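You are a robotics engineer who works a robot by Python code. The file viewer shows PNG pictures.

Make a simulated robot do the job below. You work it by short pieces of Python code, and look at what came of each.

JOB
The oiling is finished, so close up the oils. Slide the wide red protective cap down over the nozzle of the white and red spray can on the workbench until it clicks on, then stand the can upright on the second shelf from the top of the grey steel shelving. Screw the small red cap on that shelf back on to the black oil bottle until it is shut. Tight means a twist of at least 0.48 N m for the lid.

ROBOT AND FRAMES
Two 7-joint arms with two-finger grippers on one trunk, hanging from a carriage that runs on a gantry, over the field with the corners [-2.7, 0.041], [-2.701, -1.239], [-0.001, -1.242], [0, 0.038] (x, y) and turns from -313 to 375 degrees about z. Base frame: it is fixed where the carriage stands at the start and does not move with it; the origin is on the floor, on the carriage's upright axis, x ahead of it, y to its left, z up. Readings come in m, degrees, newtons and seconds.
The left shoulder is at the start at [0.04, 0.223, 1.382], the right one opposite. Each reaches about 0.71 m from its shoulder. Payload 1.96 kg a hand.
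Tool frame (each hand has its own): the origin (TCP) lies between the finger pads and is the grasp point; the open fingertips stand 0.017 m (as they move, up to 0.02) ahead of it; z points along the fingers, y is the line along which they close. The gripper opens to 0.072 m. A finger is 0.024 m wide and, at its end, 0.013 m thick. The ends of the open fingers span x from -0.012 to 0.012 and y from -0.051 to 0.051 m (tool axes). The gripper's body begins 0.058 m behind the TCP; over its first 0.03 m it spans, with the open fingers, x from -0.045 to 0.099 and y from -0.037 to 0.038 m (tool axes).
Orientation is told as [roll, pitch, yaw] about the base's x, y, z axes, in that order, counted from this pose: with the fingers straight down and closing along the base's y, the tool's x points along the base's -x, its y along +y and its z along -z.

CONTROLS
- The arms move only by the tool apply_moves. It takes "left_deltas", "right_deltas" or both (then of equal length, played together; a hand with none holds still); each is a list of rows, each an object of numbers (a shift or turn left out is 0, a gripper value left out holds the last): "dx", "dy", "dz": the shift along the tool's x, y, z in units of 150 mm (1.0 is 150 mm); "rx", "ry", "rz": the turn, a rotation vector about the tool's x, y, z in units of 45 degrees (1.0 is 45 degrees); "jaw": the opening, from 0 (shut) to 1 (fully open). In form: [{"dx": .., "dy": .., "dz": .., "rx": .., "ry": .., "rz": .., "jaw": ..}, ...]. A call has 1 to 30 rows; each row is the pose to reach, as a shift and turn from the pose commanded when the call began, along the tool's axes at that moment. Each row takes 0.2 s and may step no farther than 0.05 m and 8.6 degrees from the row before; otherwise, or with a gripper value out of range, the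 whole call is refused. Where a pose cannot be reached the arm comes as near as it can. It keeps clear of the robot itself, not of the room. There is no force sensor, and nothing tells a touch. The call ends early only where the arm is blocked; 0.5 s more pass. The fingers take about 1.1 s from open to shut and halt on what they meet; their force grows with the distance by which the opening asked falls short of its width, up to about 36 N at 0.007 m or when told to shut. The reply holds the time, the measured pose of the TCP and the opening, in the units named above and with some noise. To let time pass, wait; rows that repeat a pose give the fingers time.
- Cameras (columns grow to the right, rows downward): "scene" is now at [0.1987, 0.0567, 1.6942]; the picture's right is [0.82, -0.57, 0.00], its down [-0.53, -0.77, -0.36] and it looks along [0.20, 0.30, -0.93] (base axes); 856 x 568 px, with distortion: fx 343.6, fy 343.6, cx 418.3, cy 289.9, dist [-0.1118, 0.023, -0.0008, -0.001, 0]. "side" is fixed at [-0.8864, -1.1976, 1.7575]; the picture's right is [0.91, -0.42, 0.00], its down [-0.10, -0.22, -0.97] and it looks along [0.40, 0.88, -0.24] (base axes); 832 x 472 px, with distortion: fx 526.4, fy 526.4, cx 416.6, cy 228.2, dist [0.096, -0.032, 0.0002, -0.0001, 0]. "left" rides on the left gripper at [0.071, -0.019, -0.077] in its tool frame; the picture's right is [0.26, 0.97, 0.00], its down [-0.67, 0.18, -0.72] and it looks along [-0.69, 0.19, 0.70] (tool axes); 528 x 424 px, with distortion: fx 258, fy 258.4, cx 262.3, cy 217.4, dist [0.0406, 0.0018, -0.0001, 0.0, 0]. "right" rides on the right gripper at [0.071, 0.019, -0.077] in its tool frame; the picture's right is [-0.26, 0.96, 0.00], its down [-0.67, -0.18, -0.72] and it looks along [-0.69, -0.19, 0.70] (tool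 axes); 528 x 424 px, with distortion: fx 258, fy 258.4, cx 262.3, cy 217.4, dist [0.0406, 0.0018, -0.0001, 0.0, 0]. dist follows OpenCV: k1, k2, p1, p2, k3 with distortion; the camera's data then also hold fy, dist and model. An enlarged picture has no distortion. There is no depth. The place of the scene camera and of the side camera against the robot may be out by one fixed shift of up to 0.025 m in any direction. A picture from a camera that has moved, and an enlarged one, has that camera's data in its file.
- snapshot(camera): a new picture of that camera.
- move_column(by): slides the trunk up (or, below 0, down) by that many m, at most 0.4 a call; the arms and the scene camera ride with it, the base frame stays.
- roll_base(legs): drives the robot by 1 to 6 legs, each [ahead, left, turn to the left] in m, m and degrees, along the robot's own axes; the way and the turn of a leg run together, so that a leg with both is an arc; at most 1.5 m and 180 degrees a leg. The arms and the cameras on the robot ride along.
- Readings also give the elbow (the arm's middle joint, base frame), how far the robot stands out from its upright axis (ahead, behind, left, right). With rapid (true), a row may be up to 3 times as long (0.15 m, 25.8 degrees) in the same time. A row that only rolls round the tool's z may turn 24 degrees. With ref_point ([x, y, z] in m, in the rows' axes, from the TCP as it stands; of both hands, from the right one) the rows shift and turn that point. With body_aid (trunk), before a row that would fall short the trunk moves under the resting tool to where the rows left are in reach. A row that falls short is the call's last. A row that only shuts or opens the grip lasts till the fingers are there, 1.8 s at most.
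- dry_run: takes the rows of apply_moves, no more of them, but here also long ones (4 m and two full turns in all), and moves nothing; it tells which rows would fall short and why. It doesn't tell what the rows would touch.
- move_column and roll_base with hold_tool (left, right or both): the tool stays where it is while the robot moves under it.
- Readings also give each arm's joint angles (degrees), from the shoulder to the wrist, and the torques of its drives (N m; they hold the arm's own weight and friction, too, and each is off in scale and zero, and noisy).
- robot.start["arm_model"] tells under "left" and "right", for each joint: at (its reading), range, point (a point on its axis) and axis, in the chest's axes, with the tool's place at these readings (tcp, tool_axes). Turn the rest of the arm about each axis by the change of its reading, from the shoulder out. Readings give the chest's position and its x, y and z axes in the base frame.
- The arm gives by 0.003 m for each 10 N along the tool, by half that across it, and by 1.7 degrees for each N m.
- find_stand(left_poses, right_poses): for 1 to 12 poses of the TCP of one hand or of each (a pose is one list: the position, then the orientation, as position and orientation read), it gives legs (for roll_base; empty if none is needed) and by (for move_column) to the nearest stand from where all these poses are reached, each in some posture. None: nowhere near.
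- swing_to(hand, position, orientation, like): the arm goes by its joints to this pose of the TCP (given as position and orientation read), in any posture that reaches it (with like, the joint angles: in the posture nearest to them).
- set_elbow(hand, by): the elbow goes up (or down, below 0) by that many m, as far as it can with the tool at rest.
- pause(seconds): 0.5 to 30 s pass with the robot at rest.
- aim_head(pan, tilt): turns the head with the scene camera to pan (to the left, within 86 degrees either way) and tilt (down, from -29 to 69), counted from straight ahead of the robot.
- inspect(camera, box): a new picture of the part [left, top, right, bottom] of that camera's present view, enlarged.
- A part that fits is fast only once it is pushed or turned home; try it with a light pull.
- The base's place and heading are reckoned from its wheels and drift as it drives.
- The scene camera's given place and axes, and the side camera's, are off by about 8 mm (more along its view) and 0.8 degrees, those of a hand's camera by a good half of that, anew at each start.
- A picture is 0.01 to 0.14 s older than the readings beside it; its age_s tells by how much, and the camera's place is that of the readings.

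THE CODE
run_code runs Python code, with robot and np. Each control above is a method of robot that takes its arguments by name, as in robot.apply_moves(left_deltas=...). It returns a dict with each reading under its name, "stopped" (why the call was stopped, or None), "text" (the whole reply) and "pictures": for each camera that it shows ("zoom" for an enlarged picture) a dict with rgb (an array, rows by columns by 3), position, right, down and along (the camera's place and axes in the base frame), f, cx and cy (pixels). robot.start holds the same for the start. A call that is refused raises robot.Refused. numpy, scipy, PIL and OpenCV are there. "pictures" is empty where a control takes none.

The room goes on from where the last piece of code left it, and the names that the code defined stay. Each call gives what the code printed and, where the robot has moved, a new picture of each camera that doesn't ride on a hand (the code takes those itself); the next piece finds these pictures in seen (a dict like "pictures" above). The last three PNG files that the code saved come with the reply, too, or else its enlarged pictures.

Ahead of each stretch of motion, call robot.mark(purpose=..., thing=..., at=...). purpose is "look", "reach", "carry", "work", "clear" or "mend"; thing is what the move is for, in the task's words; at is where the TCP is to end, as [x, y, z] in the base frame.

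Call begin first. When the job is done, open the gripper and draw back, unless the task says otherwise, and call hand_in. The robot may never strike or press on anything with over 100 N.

Request:
begin()

```text
The code runs in /workdir/runs/start0.
time: 0.0
left_position: [0.3431, 0.3229, 1.4312]
left_orientation: [0.0, 0.1, 0.1]
left_finger_gap: 0.0719
left_joint angles: [162.6, -8.5, -47.1, 91.1, -69.4, -70.4, 23.4]
left_joint torques: [5.41, -2.66, -1.34, -3.94, -0.09, -0.07, -0.02]
left_elbow: [0.1407, 0.2035, 1.626]
right_position: [0.3149, -0.3604, 1.471]
right_orientation: [-0.1, 0.1, 0.0]
right_finger_gap: 0.0717
right_joint angles: [169.6, 0.7, -45.3, 84.8, -69.7, -82.6, 24.7]
right_joint torques: [6.45, -4.03, -0.47, -5.15, -0.03, -0.04, -0.02]
right_elbow: [0.1068, -0.2444, 1.6358]
trunk travel left (down, up): [-0.705, 0.135]
robot x, y, heading: [0.0006, 0.0001, -0.0]
stands out: [0.387, 0.094, 0.397, 0.435]
chest position: [0.0001, -0.0005, 1.3826]
chest axes: [[1.0, 0.0, 0.0], [0.0, 1.0, 0.0], [0.0, 0.0, 1.0]]
head pan, tilt: [55.6, 68.8]
at 0 s; pictures: scene, side
```

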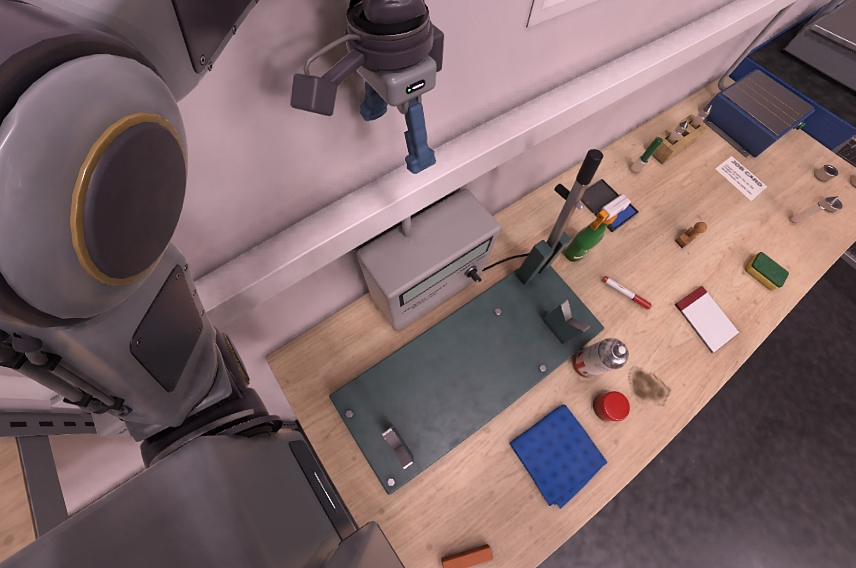

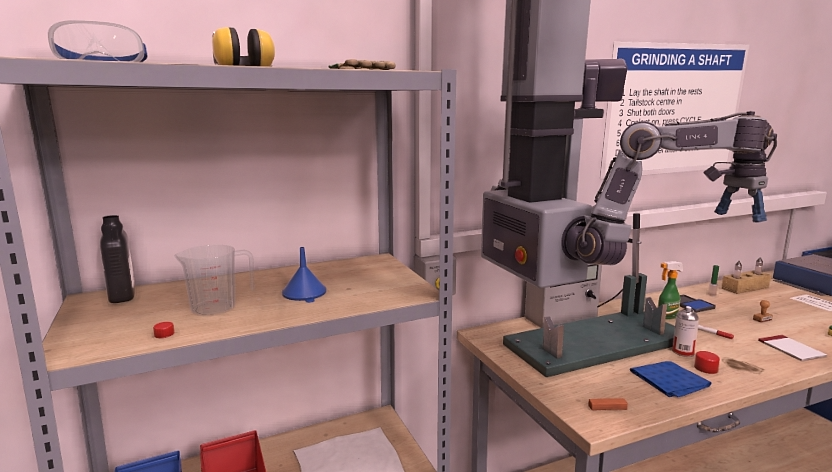

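```python
import json
print(robot.start.keys())
for k,v in robot.start.items():
    if k not in('pictures','text'): print(k, v)
for c,p in robot.start['pictures'].items():
    print(c,{k:(v if k!='rgb' else v.shape) for k,v in p.items()})
z1=robot.inspect(camera='scene',box=[540,310,680,440])
z2=robot.inspect(camera='side',box=[640,280,760,390])
z3=robot.inspect(camera='side',box=[60,200,260,350])
print(z1['text'])
print({k:(v if k!='rgb' else v.shape) for k,v in z1['pictures']['zoom'].items()})
```

```text
dict_keys(['stopped', 'text', 'time', 'left_position', 'left_orientation', 'left_finger_gap', 'left_joint angles', 'left_joint torques', 'left_elbow', 'right_position', 'right_orientation', 'right_finger_gap', 'right_joint angles', 'right_joint torques', 'right_elbow', 'trunk travel left (down, up)', 'robot x, y, heading', 'stands out', 'chest position', 'chest axes', 'head pan, tilt', 'pictures', 'arm_model'])
stopped None
time 0.0
left_position [0.3431, 0.3229, 1.4312]
left_orientation [0.0, 0.1, 0.1]
left_finger_gap 0.0719
left_joint angles [162.6, -8.5, -47.1, 91.1, -69.4, -70.4, 23.4]
left_joint torques [5.41, -2.66, -1.34, -3.94, -0.09, -0.07, -0.02]
left_elbow [0.1407, 0.2035, 1.626]
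right_position [0.3149, -0.3604, 1.471]
right_orientation [-0.1, 0.1, 0.0]
right_finger_gap 0.0717
right_joint angles [169.6, 0.7, -45.3, 84.8, -69.7, -82.6, 24.7]
right_joint torques [6.45, -4.03, -0.47, -5.15, -0.03, -0.04, -0.02]
right_elbow [0.1068, -0.2444, 1.6358]
trunk travel left (down, up) [-0.705, 0.135]
robot x, y, heading [0.0006, 0.0001, -0.0]
stands out [0.387, 0.094, 0.397, 0.435]
chest position [0.0001, -0.0005, 1.3826]
chest axes [[1.0, 0.0, 0.0], [0.0, 1.0, 0.0], [0.0, 0.0, 1.0]]
head pan, tilt [55.6, 68.8]
arm_model {'left': {'at': [162.62, -8.5, -47.1, 91.11, -69.4, -70.35, 23.43], 'range': [[-66.0, 170.0], [-23.0, 147.0], [-147.0, 147.0], [2.0, 144.0], [-84.0, 84.0], [-115.0, 115.0], [-172.0, 172.0]], 'point': [[0.04, 0.1579, 0.0], [0.04, 0.2227, 0.0], [0.0631, 0.2111, 0.0738], [0.1359, 0.2043, 0.2432], [0.2824, 0.3489, 0.2452], [0.3424, 0.3229, 0.2219], [0.3424, 0.3229, 0.1669]], 'axis': [[0.0, -1.0, 0.0], [-0.9543, 0.0, 0.2987], [-0.2955, 0.1478, -0.9439], [-0.669, 0.6733, 0.3148], [0.3086, -0.1337, 0.9417], [-0.3976, -0.9176, 0.0], [0.0001, 0.0, 1.0]], 'slides': [False, False, False, False, False, False, False], 'tcp': [0.3424, 0.3229, 0.0489], 'tool_axes': [[-1.0, 0.0, 0.0001], [0.0, 1.0, 0.0], [-0.0001, 0.0, -1.0]]}, 'right': {'at': [169.6, 0.65, -45.35, 84.75, -69.66, -82.61, 24.72], 'range': [[-66.0, 170.0], [-23.0, 147.0], [-147.0, 147.0], [2.0, 144.0], [-84.0, 84.0], [-115.0, 115.0], [-172.0, 172.0]], 'point': [[0.04, -0.1579, 0.0], [0.04, -0.2227, 0.0], [0.0541, -0.2236, 0.0769], [0.1062, -0.2454, 0.2526], [0.2529, -0.3886, 0.2711], [0.3155, -0.36, 0.2621], [0.3156, -0.36, 0.2071]], 'axis': [[0.0, -1.0, 0.0], [0.9836, 0.0, -0.1806], [0.1805, -0.0114, 0.9835], [0.7011, 0.7028, -0.1206], [-0.1167, -0.0537, -0.9917], [0.4158, -0.9094, 0.0003],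 [0.0003, -0.0003, -1.0]], 'slides': [False, False, False, False, False, False, False], 'tcp': [0.3156, -0.36, 0.0891], 'tool_axes': [[-1.0, 0.0026, -0.0003], [0.0026, 1.0, -0.0003], [0.0003, -0.0003, -1.0]]}}
scene {'position': array([0.1987, 0.0567, 1.6942]), 'right': array([ 0.8247, -0.5656,  0.    ]), 'down': array([-0.5272, -0.7686, -0.3624]), 'along': array([ 0.205 ,  0.2988, -0.932 ]), 'f': 343.6, 'cx': 418.3, 'cy': 289.9, 'fy': 343.6, 'dist': array([-0.1118,  0.023 , -0.0008, -0.001 ,  0.    ]), 'model': 'radial', 'age_s': 0.053, 'rgb': (568, 856, 3)}
right {'position': array([ 0.2438, -0.3417,  1.5499]), 'right': array([ 0.2645,  0.9644, -0.    ]), 'down': array([ 0.6734, -0.1847,  0.7157]), 'along': array([ 0.6903, -0.1893, -0.6984]), 'f': 258.0, 'cx': 262.3, 'cy': 217.4, 'fy': 258.4, 'dist': array([ 0.0406,  0.0018, -0.0001,  0.    ,  0.    ]), 'model': 'radial', 'age_s': 0.038, 'rgb': (424, 528, 3)}
left {'position': array([0.2728, 0.304 , 1.5086]), 'right': array([-0.2632,  0.9648,  0.0011]), 'down': array([0.6751, 0.1833, 0.7146]), 'along': array([ 0.6892,  0.1888, -0.6995]), 'f': 258.0, 'cx': 262.3, 'cy': 217.4, 'fy': 258.4, 'dist': array([ 0.0406,  0.0018, -0.0001,  0.    ,  0.    ]), 'model': 'radial', 'age_s': 0.052, 'rgb': (424, 528, 3)}
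side {'position': array([-0.8864, -1.1976,  1.7575]), 'right': array([ 0.909 , -0.4168,  0.    ]), 'down': array([-0.101 , -0.2204, -0.9702]), 'along': array([ 0.4044,  0.8819, -0.2424]), 'f': 526.4, 'cx': 416.6, 'cy': 228.2, 'fy': 526.4, 'dist': array([ 0.096 , -0.032 ,  0.0002, -0.0001,  0.    ]), 'model': 'radial', 'age_s': 0.088, 'rgb': (472, 832, 3)}
3.95 times; it has an f, cx and cy of its own
{'position': array([0.1987, 0.0567, 1.6942]), 'right': array([ 0.8247, -0.5656,  0.    ]), 'down': array([-0.5272, -0.7686, -0.3624]), 'along': array([ 0.205 ,  0.2988, -0.932 ]), 'f': 1356.2, 'cx': -381.9, 'cy': -80.9, 'age_s': 0.053, 'rgb': (569, 856, 3)}
at 0 s; pictures: 002_zoom.png, 003_zoom.png, 004_zoom.png
```

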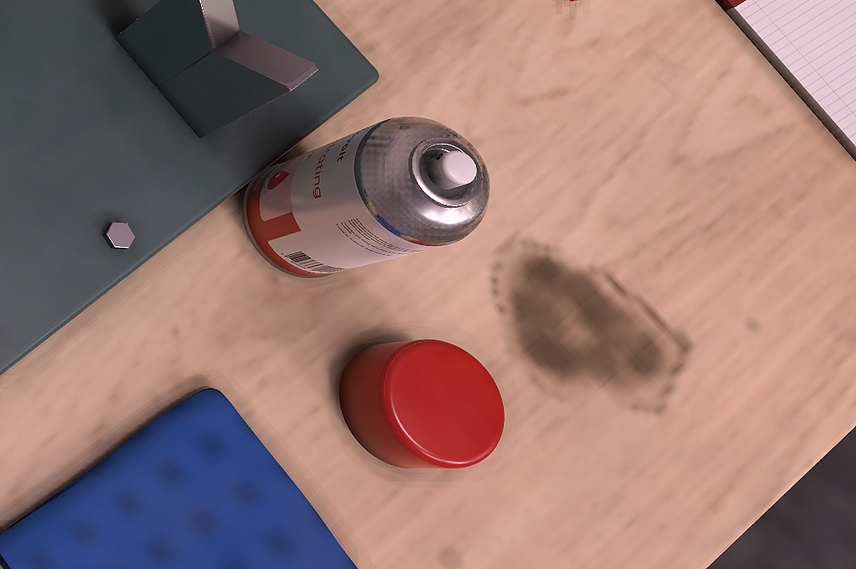

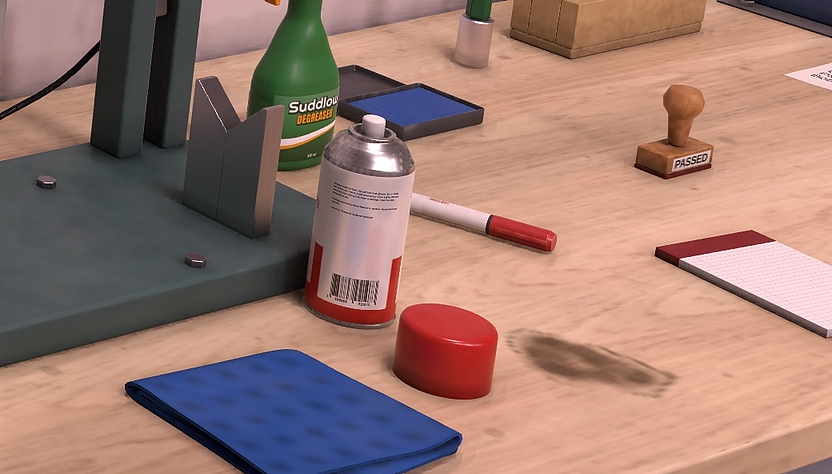

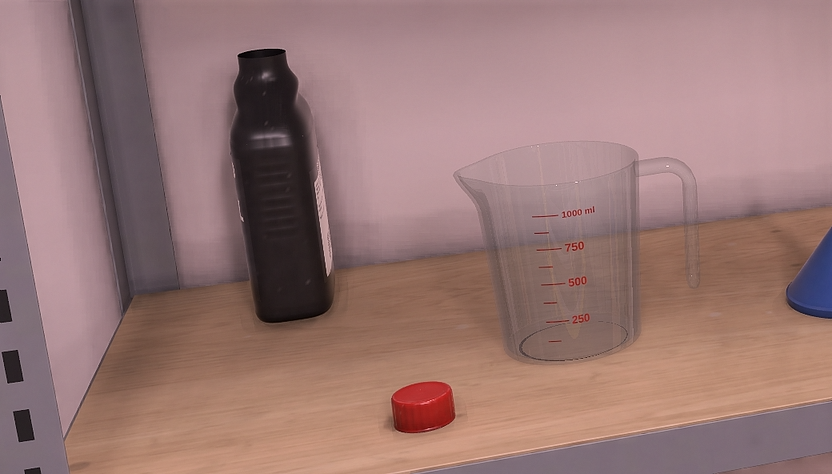

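```python
import cv2
from PIL import Image
from scipy.spatial.transform import Rotation as Rot
np.set_printoptions(precision=4,suppress=True)
def ray(p,u,v):
    if 'dist' in p and p.get('dist') is not None:
        K=np.array([[p['f'],0,p['cx']],[0,p.get('fy',p['f']),p['cy']],[0,0,1.]])
        x,y=cv2.undistortPointsIter(np.array([[[u,v]]],float),K,np.array(p['dist'],float),None,None,(3,100,1e-10))[0,0]
    else:
        x=(u-p['cx'])/p['f'];y=(v-p['cy'])/p.get('fy',p['f'])
    d=np.array(p['right'])*x+np.array(p['down'])*y+np.array(p['along'])
    return np.array(p['position'],float),d/np.linalg.norm(d)
def proj(p,X):
    X=np.atleast_2d(X)-np.array(p['position'])
    c=np.stack([X@p['right'],X@p['down'],X@p['along']],1)
    x=c[:,0]/c[:,2];y=c[:,1]/c[:,2]
    if 'dist' in p and p.get('dist') is not None:
        k1,k2,p1,p2,k3=p['dist'];r2=x*x+y*y;f=1+k1*r2+k2*r2**2+k3*r2**3
        x,y=x*f+2*p1*x*y+p2*(r2+2*x*x), y*f+p1*(r2+2*y*y)+2*p2*x*y
    return np.stack([x*p['f']+p['cx'],y*p.get('fy',p['f'])+p['cy']],1)
def tri(*rs):
    A=np.zeros((3,3));b=np.zeros(3)
    for o,d in rs:
        M=np.eye(3)-np.outer(d,d);A+=M;b+=M@o
    X=np.linalg.solve(A,b)
    return X,[float(np.linalg.norm(np.cross(X-o,d))) for o,d in rs]
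def onz(p,u,v,z):
    o,d=ray(p,u,v);return o+d*(z-o[2])/d[2]
def save(p,name,scale=1):
    im=Image.fromarray(p['rgb'] if isinstance(p,dict) else p)
    if scale!=1: im=im.resize((int(im.width*scale),int(im.height*scale)),Image.LANCZOS)
    im.save(name)
Z1=z1['pictures']['zoom'];Z2=z2['pictures']['zoom'];Z3=z3['pictures']['zoom']
print('nozzle',tri(ray(Z1,459,168),ray(Z2,374,119)))
print('cap top',tri(ray(Z1,446,403),ray(Z2,449,323)))
print('bolt',tri(ray(Z1,120,235),ray(Z2,195,258)))
print('cloth corner',tri(ray(Z1,210,389),ray(Z2,293,350)))
S0=robot.start['pictures']
save(S0['left'],'l.png',1.5);save(S0['right'],'r.png',1.5)
```

```text
nozzle (array([ 0.5934, -0.0704,  1.0767]), [0.011895777108609028, 0.011895777108609009])
cap top (array([ 0.5679, -0.1725,  0.9609]), [0.010672682359646206, 0.010672682359646253])
bolt (array([ 0.4865, -0.0144,  0.9615]), [0.010173859422109636, 0.010173859422109875])
cloth corner (array([ 0.4867, -0.1075,  0.9268]), [0.012656467614528249, 0.0126564676145284])
at 0 s; pictures: l.png, r.png
```

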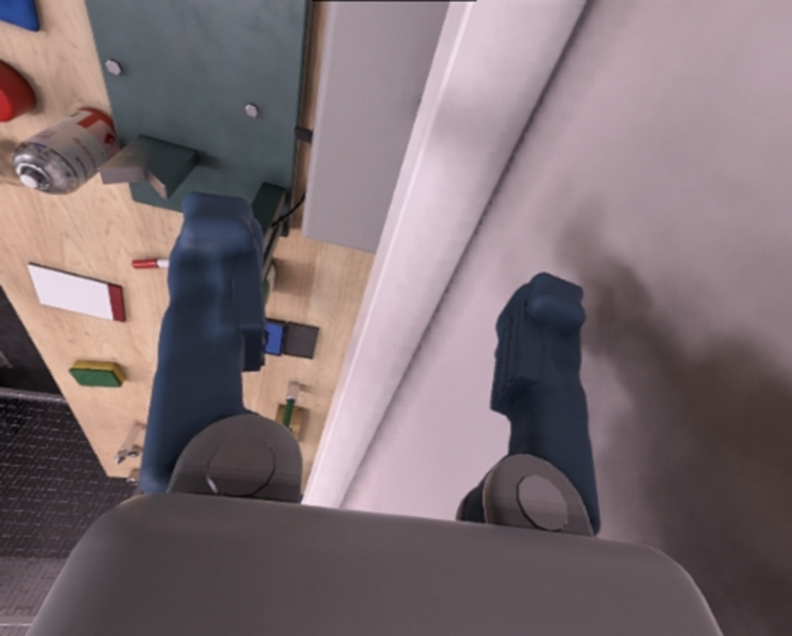

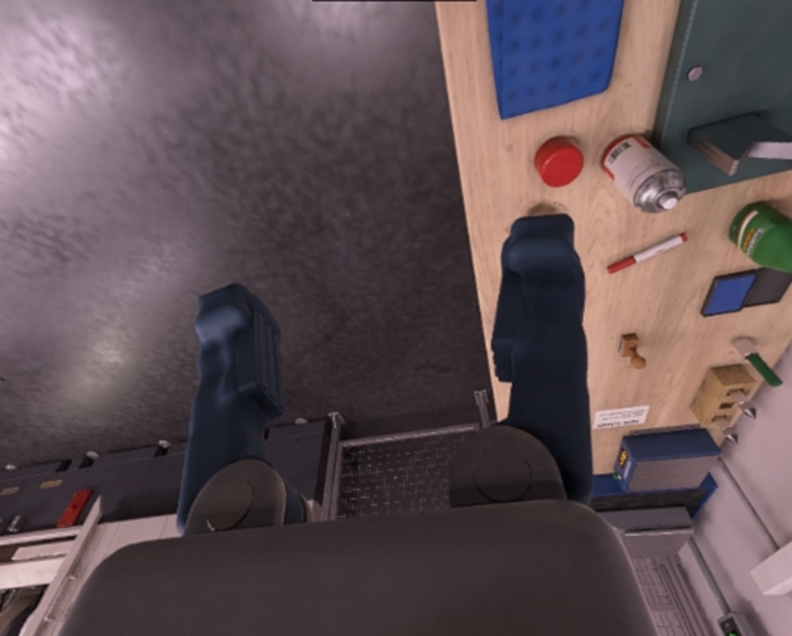

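```python
z4=robot.inspect(camera='right',box=[330,30,490,160]);Z4=z4['pictures']['zoom']
z5=robot.inspect(camera='left',box=[0,20,150,140]);Z5=z5['pictures']['zoom']
print(z4['text'],z5['text'])
```

```text
3.34 times; it has an f, cx and cy of its own 3.63 times; it has an f, cx and cy of its own
at 0 s; pictures: 005_zoom.png, 006_zoom.png
```

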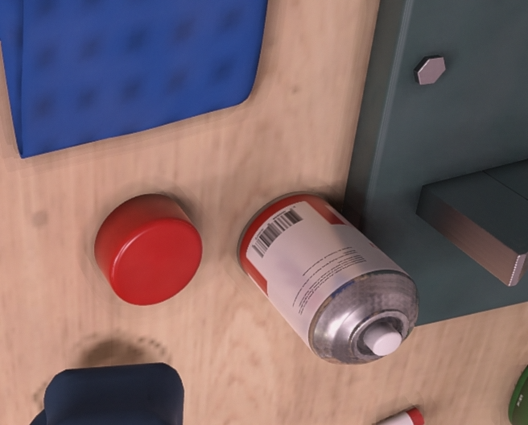

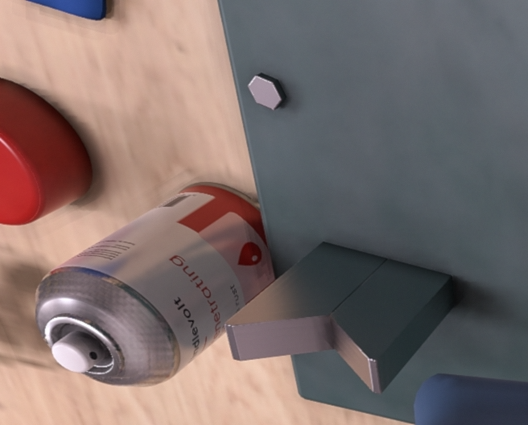

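```python
obs={'nozzle':[(Z1,459,168),(Z2,374,119),(Z4,386,343),(Z5,68,355)],
'bolt':[(Z1,120,235),(Z2,195,258),(Z4,432,70),(Z5,265,92)],
'cloth':[(Z1,210,389),(Z2,293,350),(Z4,246,100),(Z5,102,18)],
'cap':[(Z1,446,403),(Z2,449,323),(Z4,157,262)],
'vtip':[(Z1,304,80),(Z2,274,107),(Z4,520,270),(Z5,231,342)]}
for k,o in obs.items():
    rs=[ray(*a) for a in o]
    print(k,'all',tri(*rs))
    if len(rs)==4: print('   hands',tri(*rs[2:]))
    print('   scene+right',tri(rs[0],rs[2]))
```

```text
nozzle all (array([ 0.5978, -0.061 ,  1.0656]), [0.008928882376556516, 0.020295533844794888, 0.005129067821945359, 0.01364352160586484])
   hands (array([ 0.5984, -0.0525,  1.056 ]), [0.002209930172141455, 0.0022099301721413512])
   scene+right (array([ 0.585 , -0.0633,  1.0751]), [0.001859343189998595, 0.001859343189998465])
bolt all (array([ 0.4909, -0.0031,  0.9489]), [0.009714514871604428, 0.018755498768215646, 0.0033856877311103407, 0.015312254873413672])
   hands (array([0.4917, 0.0063, 0.9355]), [0.0018686788871281675, 0.0018686788871281452])
   scene+right (array([ 0.4808, -0.0081,  0.9607]), [0.002421372613784153, 0.0024213726137840962])
cloth all (array([ 0.4907, -0.0974,  0.9143]), [0.010513518035250751, 0.021179652790467483, 0.0029280395881185763, 0.015819242930859147])
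   hands (array([ 0.4918, -0.0894,  0.8994]), [0.002782856883602309, 0.002782856883602294])
   scene+right (array([ 0.4807, -0.0996,  0.9253]), [0.0038240524919156953, 0.0038240524919157734])
cap all (array([ 0.5643, -0.1691,  0.963 ]), [0.0074463840310718555, 0.014453951047974496, 0.007741545233768343])
   scene+right (array([ 0.5571, -0.1636,  0.966 ]), [0.0012295110323567078, 0.0012295110323565612])
vtip all (array([0.5758, 0.0112, 1.0537]), [0.01040226915457093, 0.0198386479461366, 0.005249734012326537, 0.01462050033168757])
   hands (array([0.5766, 0.0216, 1.0441]), [0.0019050167537168516, 0.0019050167537169045])
   scene+right (array([0.5617, 0.0059, 1.0661]), [0.002211297569920834, 0.002211297569920856])
at 0 s; pictures: none, as the robot has not moved
```

```python
Z6=robot.inspect(camera='side',box=[690,130,800,235])['pictures']['zoom']
Z7=robot.inspect(camera='scene',box=[280,0,480,185])['pictures']['zoom']
Z8=robot.inspect(camera='scene',box=[0,340,330,568])['pictures']['zoom']
st=robot.start
def Rtool(o):
    return Rot.from_euler('xyz',o,degrees=True).as_matrix()@np.diag([-1,1,-1.])
for h,Z in (('right',Z6),('left',Z7)):
    R=Rtool(st[h+'_orientation']);P=np.array(st[h+'_position'])
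    print(h,proj(Z,[P+R@np.array([x,y,0.017]) for x in(-.012,.012) for y in (-.049,-.036,.036,.049)]))
```

```text
right [[443.1013 439.3048]
 [419.2133 433.8914]
 [294.3469 405.595 ]
 [273.058  400.7706]
 [412.244  443.9193]
 [388.4526 438.4222]
 [264.1456 409.7009]
 [242.9611 404.8062]]
left [[556.5756 472.1277]
 [537.6384 450.8029]
 [439.6961 340.5125]
 [423.1706 321.9036]
 [505.2074 499.8295]
 [486.5648 477.9065]
 [390.2362 364.6276]
 [373.9978 345.5319]]
at 0 s; pictures: 007_zoom.png, 008_zoom.png, 009_zoom.png
```

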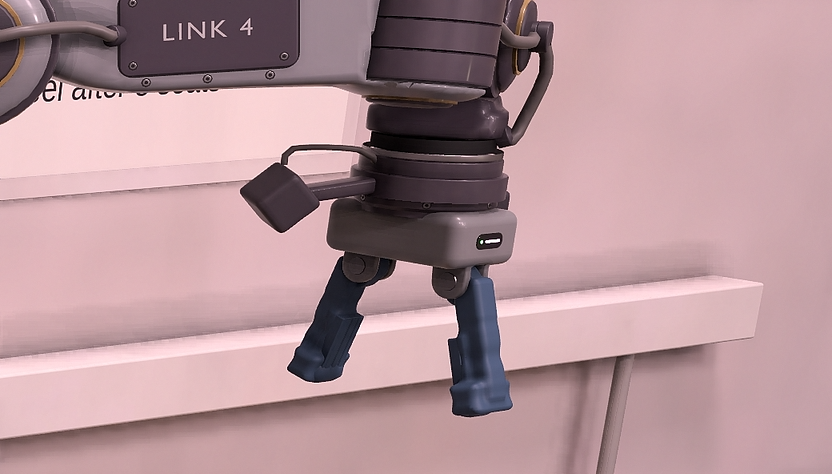

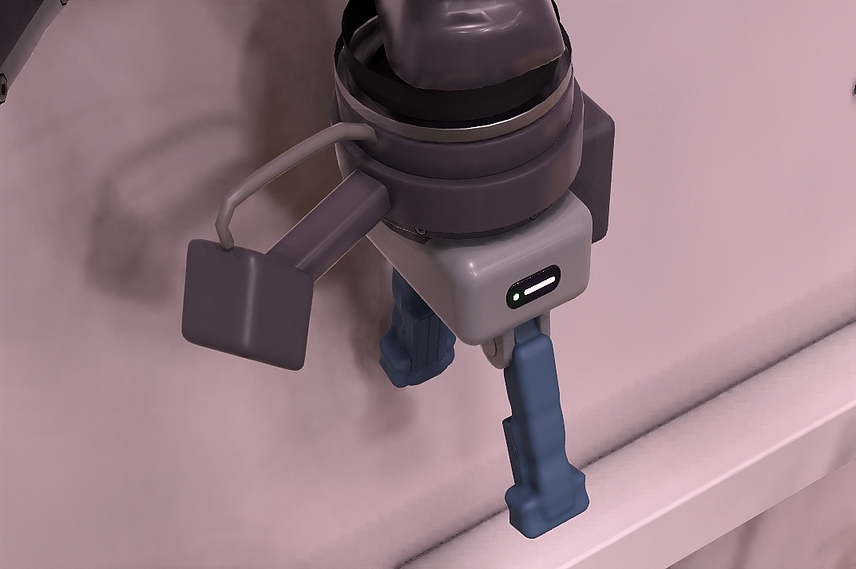

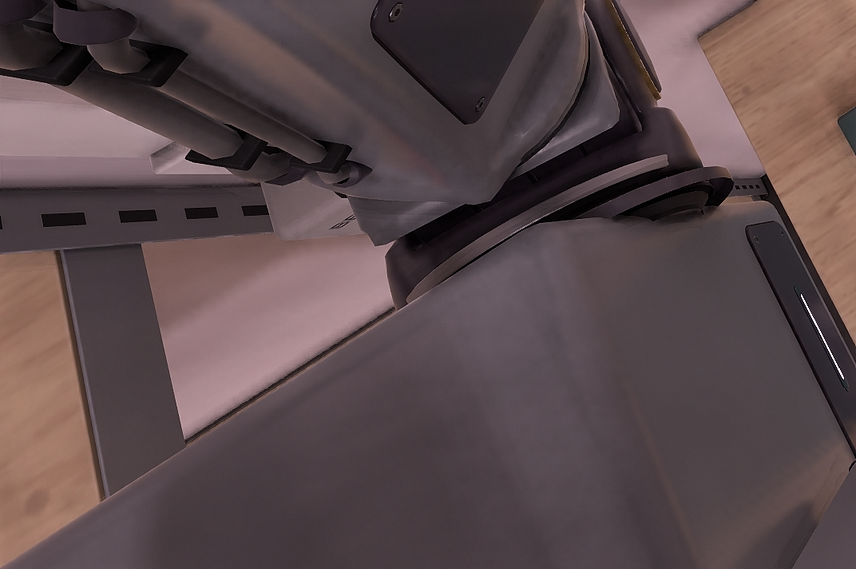

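```python
from scipy.optimize import least_squares
def adj(p,x):
    q=dict(p);R=Rot.from_rotvec(x[3:6]).as_matrix()
    q['position']=np.array(p['position'])+x[:3]
    for k in('right','down','along'): q[k]=R@np.array(p[k])
    return q
SC,SD,HL,HR=S0['scene'],S0['side'],S0['left'],S0['right']
pts={
'nozzle':[(0,Z1,459,168),(1,Z2,374,119),(3,Z4,386,343),(2,Z5,68,355)],
'bolt':[(0,Z1,120,235),(1,Z2,195,258),(3,Z4,432,70),(2,Z5,265,92)],
'cloth':[(0,Z1,210,389),(1,Z2,293,350),(3,Z4,246,100),(2,Z5,102,18)],
'cap':[(0,Z1,446,403),(1,Z2,449,323),(3,Z4,157,262)],
'vtip':[(0,Z1,304,80),(1,Z2,274,107),(3,Z4,520,270),(2,Z5,231,342)],
'bolt2':[(0,SC,498,311.5),(1,Z2,46,180),(2,HL,251/1.5,110/1.5)],
'stamp':[(0,SC,700,228),(1,Z2,683,100),(3,HR,638/1.5,362/1.5)],
'pen':[(0,SC,649,305.5),(1,Z2,553,241),(3,HR,610/1.5,269/1.5),(2,HL,134/1.5,264/1.5)],
'bolt3':[(0,SC,391.5,482),(1,SD,548,362)],
'bolt4':[(0,SC,349.5,414),(1,SD,517,339)],
'benchBL':[(0,SC,267,357),(1,SD,459,332)],
'padcorner':[(0,SC,739,333),(2,HL,28/1.5,264/1.5),(1,SD,825,353)],
}
del pts['padcorner']
RL=Rtool(st['left_orientation']);RR=Rtool(st['right_orientation'])
known=[(0,Z7,np.array(st['left_position'])+RL@[0,-.044,.015],550,515),(0,Z7,np.array(st['left_position'])+RL@[0,.044,.015],415,368),
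(1,Z6,np.array(st['right_position'])+RR@[0,-.044,.015],482,407),(1,Z6,np.array(st['right_position'])+RR@[0,.044,.015],315,373)]
names=list(pts)
X0=np.array([tri(*[ray(*o[1:]) for o in pts[n]])[0] for n in names])
def res(v):
    C=v[:24].reshape(4,6);X=v[24:].reshape(-1,3);r=[]
    for n,x in zip(names,X):
        for c,p,u,w in pts[n]:
            r+=list((proj(adj(p,C[c]),x)[0]-[u,w])/p['f']/0.0015)
    for c,p,x,u,w in known: r+=list((proj(adj(p,C[c]),x)[0]-[u,w])/p['f']/(0.008 if c==0 else 0.002))
    for c in range(4):
        r+=list(C[c,:3]/(0.014 if c<2 else 0.003))+list(C[c,3:]/np.radians(0.6 if c<2 else 0.35))
    return np.array(r)
s=least_squares(res,np.r_[np.zeros(24),X0.ravel()],loss='soft_l1')
C0=s.x[:24].reshape(4,6);print(C0[:,:3],np.degrees(C0[:,3:]),np.round(s.fun,1))
for n,x in zip(names,s.x[24:].reshape(-1,3)):print(n,x)
SDc=adj(SD,C0[1]);SCc=adj(SC,C0[0])
print('post',[onz(SCc,u,v,z) for (u,v,z) in [(50,425,1.3),(50,425,1.1)]],[onz(SDc,445,300,z) for z in (1.0,1.05,1.1,1.15)])
for z in (1.05,1.1,1.15):
    print(z,[onz(SDc,u,v,z) for u,v in [(50,372),(438,300),(66,295),(390,254),(121,297),(164,333),(212,306),(304,293)]])
```

```text
[[ 0.0028  0.0235 -0.0006]
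 [-0.0051  0.0079 -0.0132]
 [ 0.0005 -0.0005  0.0002]
 [-0.0019  0.0019 -0.0001]] [[-0.2434 -0.056  -0.4619]
 [-0.1229  0.145   0.4969]
 [-0.0312  0.0431  0.2601]
 [ 0.0803  0.0979  0.0108]] [ 0.8  0.6  0.4  0.4  0.4 -0.6  0.3  0.2 -0.1 -0.2  0.3  0.1  0.1  0.4
  0.  -0.4  2.3 -0.5 -0.5  1.2  0.1 -0.9 -0.1  0.1 -0.6  0.4  0.2 -0.
  0.1  0.5 -0.3 -1.6  0.1 -0.4 -0.3 -0.1 -0.3 -0.1 -0.5  0.1  0.3  0.
 -0.1  0.2  0.1 -0.1  0.1 -0.2 -0.1 -0.3 -0.4  0.9 -0.8 -0.5 -0.2  1.5
  0.3 -0.   0.   0.  -0.  -0.  -0.4 -0.1  1.2  0.2  0.3  0.1 -1.  -0.4
 -0.7 -0.3  0.6  0.3 -1.7 -0.   0.5  0.   0.2  1.7 -0.  -0.4 -0.1 -0.8
 -0.4  0.6 -0.9 -0.2  0.2  0.8  0.2 -0.2  0.1 -0.1  0.1  0.7 -0.6  0.6
 -0.   0.2  0.3  0. ]
nozzle [ 0.5968 -0.0497  1.0572]
bolt [0.49   0.0082 0.9379]
cloth [ 0.49   -0.0872  0.9018]
cap [ 0.5687 -0.1534  0.9422]
vtip [0.5748 0.0236 1.0456]
bolt2 [0.4902 0.1681 0.9388]
stamp [1.0836 0.0233 0.9661]
pen [ 0.8316 -0.0438  0.9097]
bolt3 [0.0908 0.0105 0.9376]
bolt4 [0.0917 0.1705 0.9417]
benchBL [-0.0126  0.3973  0.8906]
post [array([-0.1676,  0.3117,  1.3   ]), array([-0.3551,  0.4294,  1.1   ])] [array([-0.0405,  0.4523,  1.    ]), array([-0.0976,  0.342 ,  1.05  ]), array([-0.1548,  0.2317,  1.1   ]), array([-0.212 ,  0.1214,  1.15  ])]
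1.05 [array([-1.2269,  0.3417,  1.05  ]), array([-0.1199,  0.352 ,  1.05  ]), array([-1.2802,  0.9528,  1.05  ]), array([-0.073 ,  0.9321,  1.05  ]), array([-1.1098,  0.8489,  1.05  ]), array([-0.9744,  0.466 ,  1.05  ]), array([-0.8339,  0.6257,  1.05  ]), array([-0.5295,  0.6136,  1.05  ])]
1.1 [array([-1.2027,  0.2315,  1.1   ]), array([-0.1755,  0.241 ,  1.1   ]), array([-1.2522,  0.7985,  1.1   ]), array([-0.132 ,  0.7793,  1.1   ]), array([-1.0941,  0.7021,  1.1   ]), array([-0.9685,  0.3467,  1.1   ]), array([-0.838,  0.495,  1.1  ]), array([-0.5555,  0.4837,  1.1   ])]
1.15 [array([-1.1786,  0.1212,  1.15  ]), array([-0.231,  0.13 ,  1.15 ]), array([-1.2242,  0.6442,  1.15  ]), array([-0.1909,  0.6265,  1.15  ]), array([-1.0783,  0.5553,  1.15  ]), array([-0.9625,  0.2275,  1.15  ]), array([-0.8422,  0.3643,  1.15  ]), array([-0.5816,  0.3539,  1.15  ])]
at 0 s; pictures: none, as the robot has not moved
```

```python
Z9=robot.inspect(camera='side',box=[330,200,500,350])['pictures']['zoom']
Z10=robot.inspect(camera='side',box=[440,0,800,330])['pictures']['zoom']
Z11=robot.inspect(camera='side',box=[80,205,150,310])['pictures']['zoom']
```

```text
at 0 s; pictures: 010_zoom.png, 011_zoom.png, 012_zoom.png
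```

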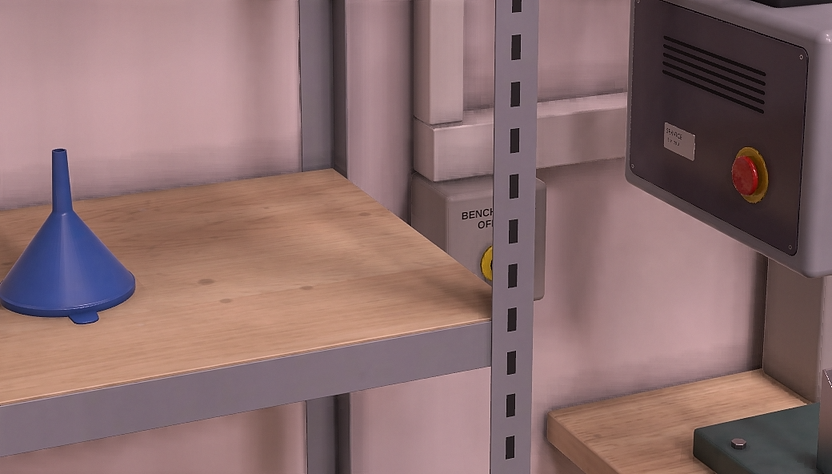

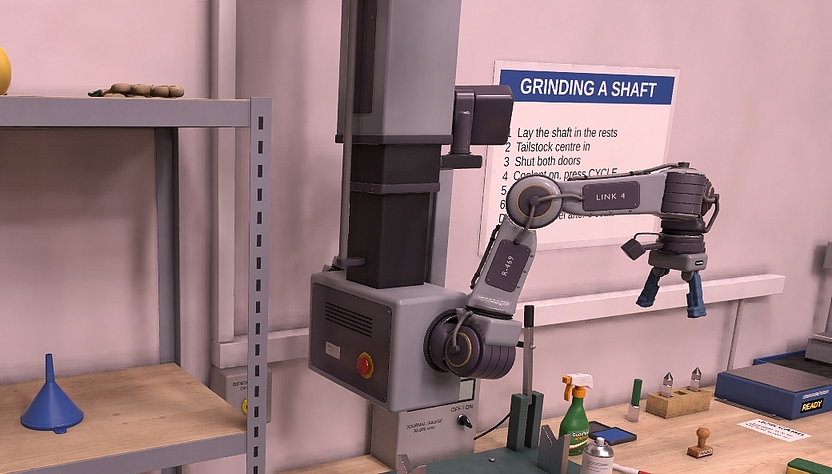

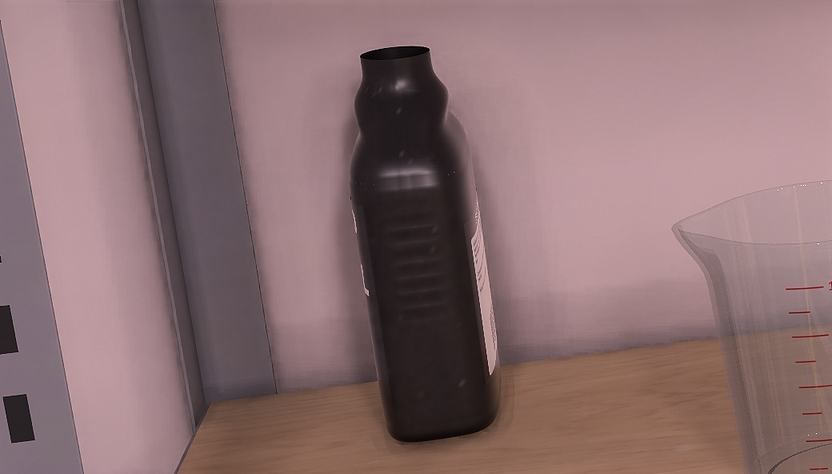

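```python
A=lambda Z,c: adj(Z,C0[c])
corner=tri(ray(A(Z8,0),56,250),ray(A(Z9,1),333,169));print('corner',corner)
zs=corner[0][2]
def ony(p,u,v,y):
    o,d=ray(p,u,v);return o+d*(y-o[1])/d[1]
def onx(p,u,v,x):
    o,d=ray(p,u,v);return o+d*(x-o[0])/d[0]
for n,(p,u,v) in dict(FL=(SD,50,372),FR=(Z9,490,318),BL=(Z11,212,403),botfrontL=(Z11,392,440),botfrontR=(Z11,490,428),botbackR=(Z11,499,400),scap=(Z3,424,420),jug=(Z3,573,341),funnel=(Z9,66,291)).items():
    print(n,onz(A(p,1),u,v,zs))
yf=onz(A(Z9,1),490,318,zs)[1]
print('top beam',ony(SDc,438,90,yf),ony(SDc,438,71,yf),ony(SDc,20,83,yf))
yb=onz(A(Z11,1),440,438,zs)[1]+0.025
print('bottle top',ony(A(Z11,1),360,57,yb),ony(A(Z11,1),430,50,yb),'width',ony(A(Z11,1),366,280,yb-.02),ony(A(Z11,1),480,280,yb-.02))
sc=onz(A(Z3,1),424,420,zs);print('small cap',ony(A(Z3,1),391,398,sc[1]),ony(A(Z3,1),453,391,sc[1]),ony(A(Z3,1),422,394,sc[1]))
print('jug top',ony(A(Z3,1),560,162,onz(A(Z3,1),573,341,zs)[1]), 'funnel top',ony(A(Z9,1),59,150,onz(A(Z9,1),66,291,zs)[1]))
print('trunk',onx(A(Z10,1),392,412,-0.09),onx(A(Z10,1),308,370,-0.09),onx(A(Z10,1),392,300,-0.09),'head',ony(A(Z10,1),490,86,0.0),ony(A(Z10,1),460,166,0.0),ony(A(Z10,1),512,100,0.0))
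print('lever',tri(ray(SCc,594,156),ray(SDc,637,214)))
# can / cap in side zoom
P2=A(Z2,1)
def at_dist(p,u,v,X):
    o,d=ray(p,u,v);h=np.r_[(X-o)[:2],0];h/=np.linalg.norm(h);return o+d*((X-o)@h)/(d@h)
can=np.array([0.5968,-0.0497,1.0]);cap=np.array([0.5687,-0.1534,.92])
print('can',np.linalg.norm(at_dist(P2,314,230,can)-at_dist(P2,408,238,can)),at_dist(P2,368,163,can),at_dist(P2,351,305,can),at_dist(P2,373,133,can))
print('cap',np.linalg.norm(at_dist(P2,396,342,cap)-at_dist(P2,496,351,cap)),at_dist(P2,449,323,cap),at_dist(P2,443,375,cap))
```

```text
corner (array([-0.2889,  0.3714,  1.23  ]), [0.00693644387160165, 0.0069364438716019786])
FL [-1.1399 -0.0553  1.23  ]
FR [-0.3203 -0.0509  1.23  ]
BL [-1.1764  0.395   1.23  ]
botfrontL [-1.0754  0.2869  1.23  ]
botfrontR [-1.0264  0.2844  1.23  ]
botbackR [-1.0241  0.3314  1.23  ]
scap [-0.9529  0.0308  1.23  ]
jug [-0.8471  0.139   1.23  ]
funnel [-0.6219  0.1521  1.23  ]
top beam [-0.3268 -0.0509  1.7536] [-0.3273 -0.0509  1.7953] [-1.1073 -0.0509  1.755 ]
bottle top [-1.0656  0.3042  1.4454] [-1.0317  0.3042  1.4461] width [-1.076   0.2842  1.325 ] [-1.0212  0.2842  1.3175]
small cap [-0.9717  0.0308  1.2502] [-0.9324  0.0308  1.2482] [-0.9521  0.0308  1.2496]
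jug top [-0.8435  0.139   1.376 ] funnel top [-0.621   0.1521  1.3548]
trunk [-0.09   -0.1623  1.2681] [-0.09    0.1227  1.2635] [-0.09   -0.1444  1.4658] head [0.2235 0.     1.8306] [0.1647 0.     1.6807] [0.2825 0.     1.8056]
lever (array([0.6244, 0.2246, 1.3127]), [0.0017687754830601997, 0.0017687754830598074])
can 0.06531874225630857 [ 0.5961 -0.0488  1.0218] [ 0.5968 -0.0497  0.9024] [ 0.5965 -0.0493  1.0467]
cap 0.06497328204461693 [ 0.5684 -0.153   0.9419] [ 0.5689 -0.1537  0.9001]
at 0 s; pictures: none, as the robot has not moved
```

```python
AM=robot.start['arm_model']
def fk(h,q,full=False):
    m=AM[h];T=np.eye(4);P=[];Ax=[]
    for i in range(7):
        a=np.array(m['axis'][i],float);a/=np.linalg.norm(a);p=np.array(m['point'][i])
        P.append(T[:3,:3]@p+T[:3,3]);Ax.append(T[:3,:3]@a)
        R=Rot.from_rotvec(a*np.radians(q[i]-m['at'][i])).as_matrix()
        M=np.eye(4);M[:3,:3]=R;M[:3,3]=p-R@p;T=T@M
    pos=T[:3,:3]@np.array(m['tcp'])+T[:3,3];R=T[:3,:3]@np.array(m['tool_axes']).T
    return (pos,R,np.array(P),np.array(Ax)) if full else (pos,R)
def Rz(d): return Rot.from_euler('z',d,degrees=True).as_matrix()
def ik(h,P,R,base,q0,w=0.002):
    x,y,hd,cz=base;B=Rz(hd);p=B.T@(np.array(P)-[x,y,cz]);Rl=B.T@R
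    lo,hi=np.array(AM[h]['range']).T;q0=np.clip(np.array(q0,float),lo+1e-3,hi-1e-3)
    def r(q):
        a,b=fk(h,q);return np.r_[(a-p)*100,Rot.from_matrix(b@Rl.T).as_rotvec()*20,(q-q0)*w]
    s=least_squares(r,q0,bounds=(lo,hi));a,b,J,_=fk(h,s.x,True)
    return s.x,np.linalg.norm(a-p),np.degrees(Rot.from_matrix(b@Rl.T).magnitude()),(B@J.T).T+[x,y,cz]
print('wall/poster',tri(ray(SCc,528,27),ray(A(Z10,1),481,251)))
for base in [(0,-0.245,66,1.3826),(0,-0.245,66,1.32)]:
  for yaw in (40,60,80):
    q=AM['right']['at']
    for P in [(0.53,-0.13,1.25),(0.569,-0.153,1.05),(0.569,-0.153,0.935),(0.569,-0.153,1.12),(0.597,-0.05,1.12),(0.597,-0.05,1.04)]:
        q,e,ea,J=ik('right',P,Rtool([0,0,yaw]),base,q);print(base[3],yaw,P,q.round(0),round(e,4),round(ea,1),J[3].round(2))
print(robot.find_stand(right_poses=[[0.569,-0.153,0.935,0,0,60],[0.597,-0.05,1.12,0,0,60],[0.597,-0.05,1.04,0,0,60]])['text'])
```

```text
wall/poster (array([0.5867, 0.3759, 1.4348]), [0.004292077048784761, 0.004292077048784586])
1.3826 40 (0.53, -0.13, 1.25) [139.   1. -59. 106. -46. -39.   7.] 0.0 0.0 [ 0.32 -0.14  1.57]
1.3826 40 (0.569, -0.153, 1.05) [107.  20. -45.  89. -39. -17.   6.] 0.0 0.0 [ 0.41 -0.13  1.43]
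1.3826 40 (0.569, -0.153, 0.935) [ 84.  27. -30.  67. -34. -14.  12.] 0.0 0.0 [ 0.43 -0.15  1.33]
1.3826 40 (0.569, -0.153, 1.12) [117.  15. -54.  96. -44. -22.   5.] 0.0 0.0 [ 0.39 -0.13  1.48]
1.3826 40 (0.597, -0.05, 1.12) [112.  18. -39.  69. -39. -38.  20.] 0.0 0.0 [ 0.4  -0.13  1.45]
1.3826 40 (0.597, -0.05, 1.04) [ 98.  22. -32.  59. -36. -34.  21.] 0.0 0.0 [ 0.42 -0.13  1.39]
1.3826 60 (0.53, -0.13, 1.25) [138.  -0. -61. 106. -49. -38. -12.] 0.0 0.0 [ 0.32 -0.14  1.57]
1.3826 60 (0.569, -0.153, 1.05) [106.  19. -46.  89. -41. -16. -13.] 0.0 0.0 [ 0.41 -0.13  1.43]
1.3826 60 (0.569, -0.153, 0.935) [ 83.  26. -32.  67. -36. -13.  -7.] 0.0 0.0 [ 0.43 -0.15  1.33]
1.3826 60 (0.569, -0.153, 1.12) [116.  14. -55.  95. -47. -22. -14.] 0.0 0.0 [ 0.39 -0.12  1.48]
1.3826 60 (0.597, -0.05, 1.12) [112.  18. -41.  68. -41. -38.   2.] 0.0 0.0 [ 0.4  -0.13  1.45]
1.3826 60 (0.597, -0.05, 1.04) [ 97.  22. -34.  58. -38. -33.   3.] 0.0 0.0 [ 0.42 -0.13  1.39]
1.3826 80 (0.53, -0.13, 1.25) [136.  -1. -63. 106. -52. -38. -30.] 0.0 0.0 [ 0.32 -0.13  1.56]
1.3826 80 (0.569, -0.153, 1.05) [105.  18. -48.  88. -43. -15. -32.] 0.0 0.0 [ 0.41 -0.12  1.43]
1.3826 80 (0.569, -0.153, 0.935) [ 82.  25. -33.  66. -37. -12. -25.] 0.0 0.0 [ 0.42 -0.14  1.33]
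1.3826 80 (0.569, -0.153, 1.12) [115.  13. -57.  95. -49. -21. -33.] 0.0 0.0 [ 0.39 -0.12  1.47]
1.3826 80 (0.597, -0.05, 1.12) [111.  17. -42.  68. -44. -37. -17.] 0.0 0.0 [ 0.4  -0.12  1.45]
1.3826 80 (0.597, -0.05, 1.04) [ 97.  21. -35.  58. -40. -33. -15.] 0.0 0.0 [ 0.42 -0.13  1.39]
1.32 40 (0.53, -0.13, 1.25) [147.  -1. -62. 102. -50. -50.  11.] 0.0 0.0 [ 0.3  -0.17  1.53]
1.32 40 (0.569, -0.153, 1.05) [118.  16. -52.  96. -42. -22.   4.] 0.0 0.0 [ 0.4  -0.13  1.42]
1.32 40 (0.569, -0.153, 0.935) [ 97.  23. -39.  81. -37. -14.   8.] 0.0 0.0 [ 0.42 -0.13  1.33]
1.32 40 (0.569, -0.153, 1.12) [127.  11. -59.  99. -47. -30.   4.] 0.0 0.0 [ 0.37 -0.14  1.46]
1.32 40 (0.597, -0.05, 1.12) [122.  17. -43.  72. -41. -45.  20.] 0.0 0.0 [ 0.39 -0.14  1.43]
1.32 40 (0.597, -0.05, 1.04) [110.  19. -38.  67. -38. -37.  20.] 0.0 0.0 [ 0.41 -0.13  1.38]
1.32 60 (0.53, -0.13, 1.25) [145.  -2. -64. 101. -54. -49.  -7.] 0.0 0.0 [ 0.3  -0.16  1.53]
1.32 60 (0.569, -0.153, 1.05) [116.  15. -53.  95. -45. -21. -15.] 0.0 0.0 [ 0.39 -0.13  1.41]
1.32 60 (0.569, -0.153, 0.935) [ 96.  22. -40.  80. -39. -13. -10.] 0.0 0.0 [ 0.42 -0.13  1.32]
1.32 60 (0.569, -0.153, 1.12) [125.  10. -61.  98. -50. -30. -14.] 0.0 0.0 [ 0.37 -0.13  1.45]
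1.32 60 (0.597, -0.05, 1.12) [121.  16. -45.  71. -44. -44.   2.] 0.0 0.0 [ 0.39 -0.13  1.43]
1.32 60 (0.597, -0.05, 1.04) [109.  19. -40.  67. -41. -36.   2.] 0.0 0.0 [ 0.41 -0.12  1.38]
1.32 80 (0.53, -0.13, 1.25) [143.  -2. -66. 101. -57. -48. -26.] 0.0 0.0 [ 0.3  -0.15  1.52]
1.32 80 (0.569, -0.153, 1.05) [114.  14. -55.  95. -47. -21. -33.] 0.0 0.0 [ 0.39 -0.12  1.41]
1.32 80 (0.569, -0.153, 0.935) [ 95.  21. -42.  80. -41. -12. -29.] 0.0 0.0 [ 0.42 -0.13  1.32]
1.32 80 (0.569, -0.153, 1.12) [124.  10. -63.  98. -53. -29. -33.] 0.0 0.0 [ 0.37 -0.13  1.45]
1.32 80 (0.597, -0.05, 1.12) [120.  16. -46.  71. -47. -43. -16.] 0.0 0.0 [ 0.39 -0.13  1.43]
1.32 80 (0.597, -0.05, 1.04) [108.  18. -41.  66. -43. -36. -16.] 0.0 0.0 [ 0.41 -0.12  1.37]
legs: [[0.0, 0.0, 60.0]]
by: -0.1
at 0 s; pictures: scene, side
```

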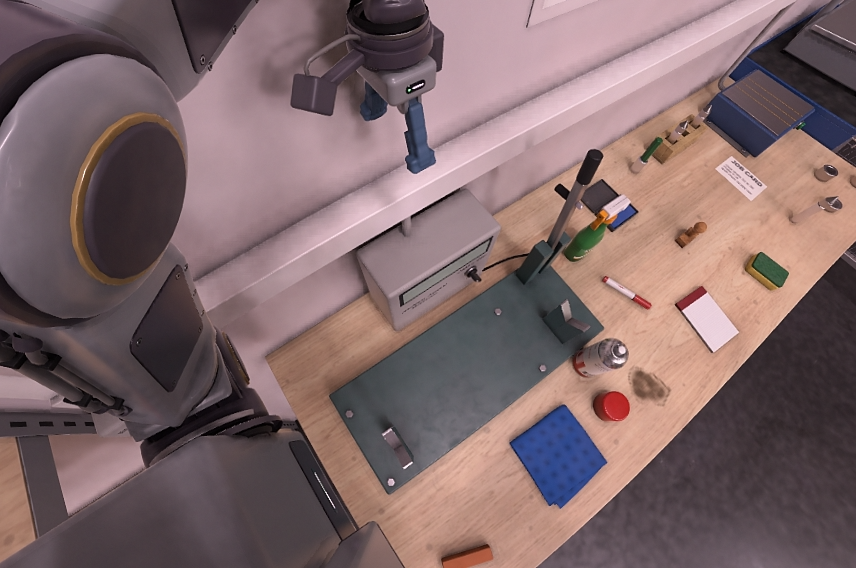

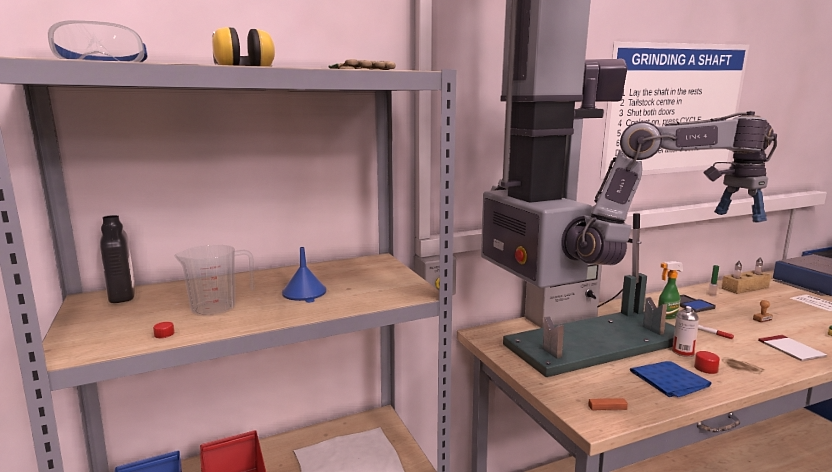

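```python
def leg(a,b):
    th=np.radians(b[2]-a[2]);d=Rz(a[2])[:2,:2].T@(np.array(b[:2])-a[:2])
    if abs(th)<1e-6: return [float(d[0]),float(d[1]),0.]
    M=np.array([[np.sin(th),-(1-np.cos(th))],[1-np.cos(th),np.sin(th)]])/th
    v=np.linalg.solve(M,d);return [float(v[0]),float(v[1]),float(np.degrees(th))]
robot.mark(purpose='reach',thing='wide red protective cap',at=[0.569,-0.153,0.935])
l=leg([0,0,0],[-0.003,-0.235,20]);print(l)
r=robot.roll_base(legs=[l]);print(r['text'])
b=r['robot x, y, heading']
if r['stopped'] is None and b[1]<-0.2:
    l=leg(b,[-0.003,-0.245,66]);print(l)
    r=robot.roll_base(legs=[l]);print(r['text'])
st=r
```

```text
[-0.04398471363869145, -0.23208537154233855, 20.0]
time: 1.9
left_position: [0.2069, 0.1841, 1.4301]
left_orientation: [0.1, 0.0, 20.2]
left_finger_gap: 0.0719
left_joint angles: [162.6, -8.5, -47.1, 91.1, -69.4, -70.3, 23.4]
left_joint torques: [5.52, -1.82, -1.46, -4.26, -0.12, -0.09, -0.03]
left_elbow: [0.0554, 0.0024, 1.6247]
right_position: [0.4186, -0.4654, 1.4707]
right_orientation: [0.0, -0.1, 20.1]
right_finger_gap: 0.0717
right_joint angles: [169.6, 0.7, -45.3, 84.7, -69.7, -82.6, 24.7]
right_joint torques: [6.49, -4.18, -0.93, -4.89, -0.05, 0.03, -0.04]
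right_elbow: [0.183, -0.4283, 1.635]
trunk travel left (down, up): [-0.705, 0.135]
robot x, y, heading: [-0.0027, -0.2382, 20.1]
stands out: [0.387, 0.094, 0.397, 0.435]
chest position: [-0.0036, -0.2365, 1.3823]
chest axes: [[0.9383, 0.3458, -0.0001], [-0.3458, 0.9383, 0.0001], [0.0001, 0.0, 1.0]]
head pan, tilt: [55.6, 68.8]
[-0.00499361904340838, -0.004894192394038857, 45.9]
time: 4.5
left_position: [-0.1613, 0.2006, 1.4305]
left_orientation: [0.0, 0.1, 66.2]
left_finger_gap: 0.0719
left_joint angles: [162.6, -8.5, -47.1, 91.1, -69.4, -70.3, 23.4]
left_joint torques: [5.03, -2.96, -1.7, -4.15, -0.1, -0.08, -0.08]
left_elbow: [-0.1336, -0.0329, 1.6256]
right_position: [0.4533, -0.0977, 1.4715]
right_orientation: [0.1, 0.0, 66.3]
right_finger_gap: 0.0717
right_joint angles: [169.6, 0.6, -45.3, 84.7, -69.7, -82.6, 24.7]
right_joint torques: [6.89, -4.01, -0.64, -4.79, -0.02, 0.0, 0.0]
right_elbow: [0.2644, -0.2436, 1.6348]
trunk travel left (down, up): [-0.705, 0.135]
robot x, y, heading: [-0.0016, -0.2396, 66.3]
stands out: [0.387, 0.094, 0.397, 0.435]
chest position: [-0.0023, -0.2437, 1.382]
chest axes: [[0.4017, 0.9158, 0.0], [-0.9158, 0.4017, -0.0001], [-0.0001, 0.0001, 1.0]]
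head pan, tilt: [55.6, 68.8]
at 5 s; pictures: scene, side
```

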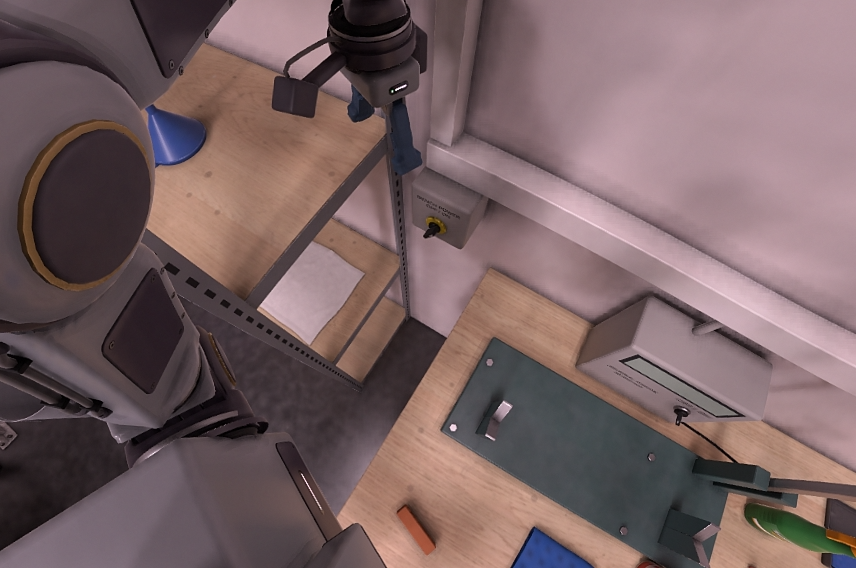

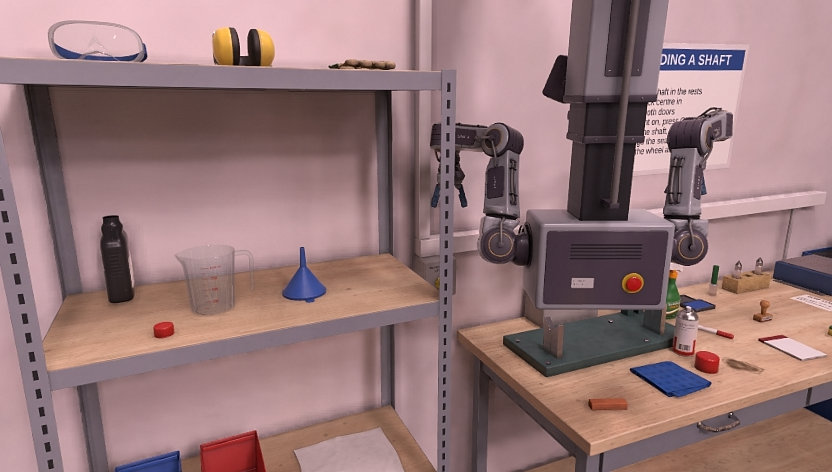

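```python
robot.mark(purpose='look',thing='wide red protective cap and spray can',at=st['right_position'])
st=robot.aim_head(pan=-62,tilt=55);print(st['text'])
R1=robot.snapshot(camera='right')['pictures']['right'];save(R1,'r.png',1.5)
```

```text
time: 6.9
left_position: [-0.1615, 0.2005, 1.4305]
left_orientation: [0.0, 0.1, 66.2]
left_finger_gap: 0.0719
left_joint angles: [162.6, -8.5, -47.1, 91.1, -69.4, -70.4, 23.4]
left_joint torques: [5.35, -2.54, -1.48, -4.13, -0.12, -0.06, -0.06]
left_elbow: [-0.1336, -0.0329, 1.6256]
right_position: [0.4532, -0.0975, 1.4715]
right_orientation: [0.1, 0.0, 66.3]
right_finger_gap: 0.0717
right_joint angles: [169.6, 0.7, -45.3, 84.8, -69.7, -82.6, 24.7]
right_joint torques: [6.52, -4.0, -0.82, -5.07, -0.01, 0.0, 0.0]
right_elbow: [0.2644, -0.2436, 1.6348]
trunk travel left (down, up): [-0.705, 0.135]
robot x, y, heading: [-0.0016, -0.2397, 66.3]
stands out: [0.387, 0.094, 0.397, 0.435]
chest position: [-0.0023, -0.2437, 1.382]
chest axes: [[0.4013, 0.9159, 0.0], [-0.9159, 0.4013, 0.0], [0.0, 0.0, 1.0]]
head pan, tilt: [-61.9, 55.1]
at 7 s; pictures: scene, side, r.png
```

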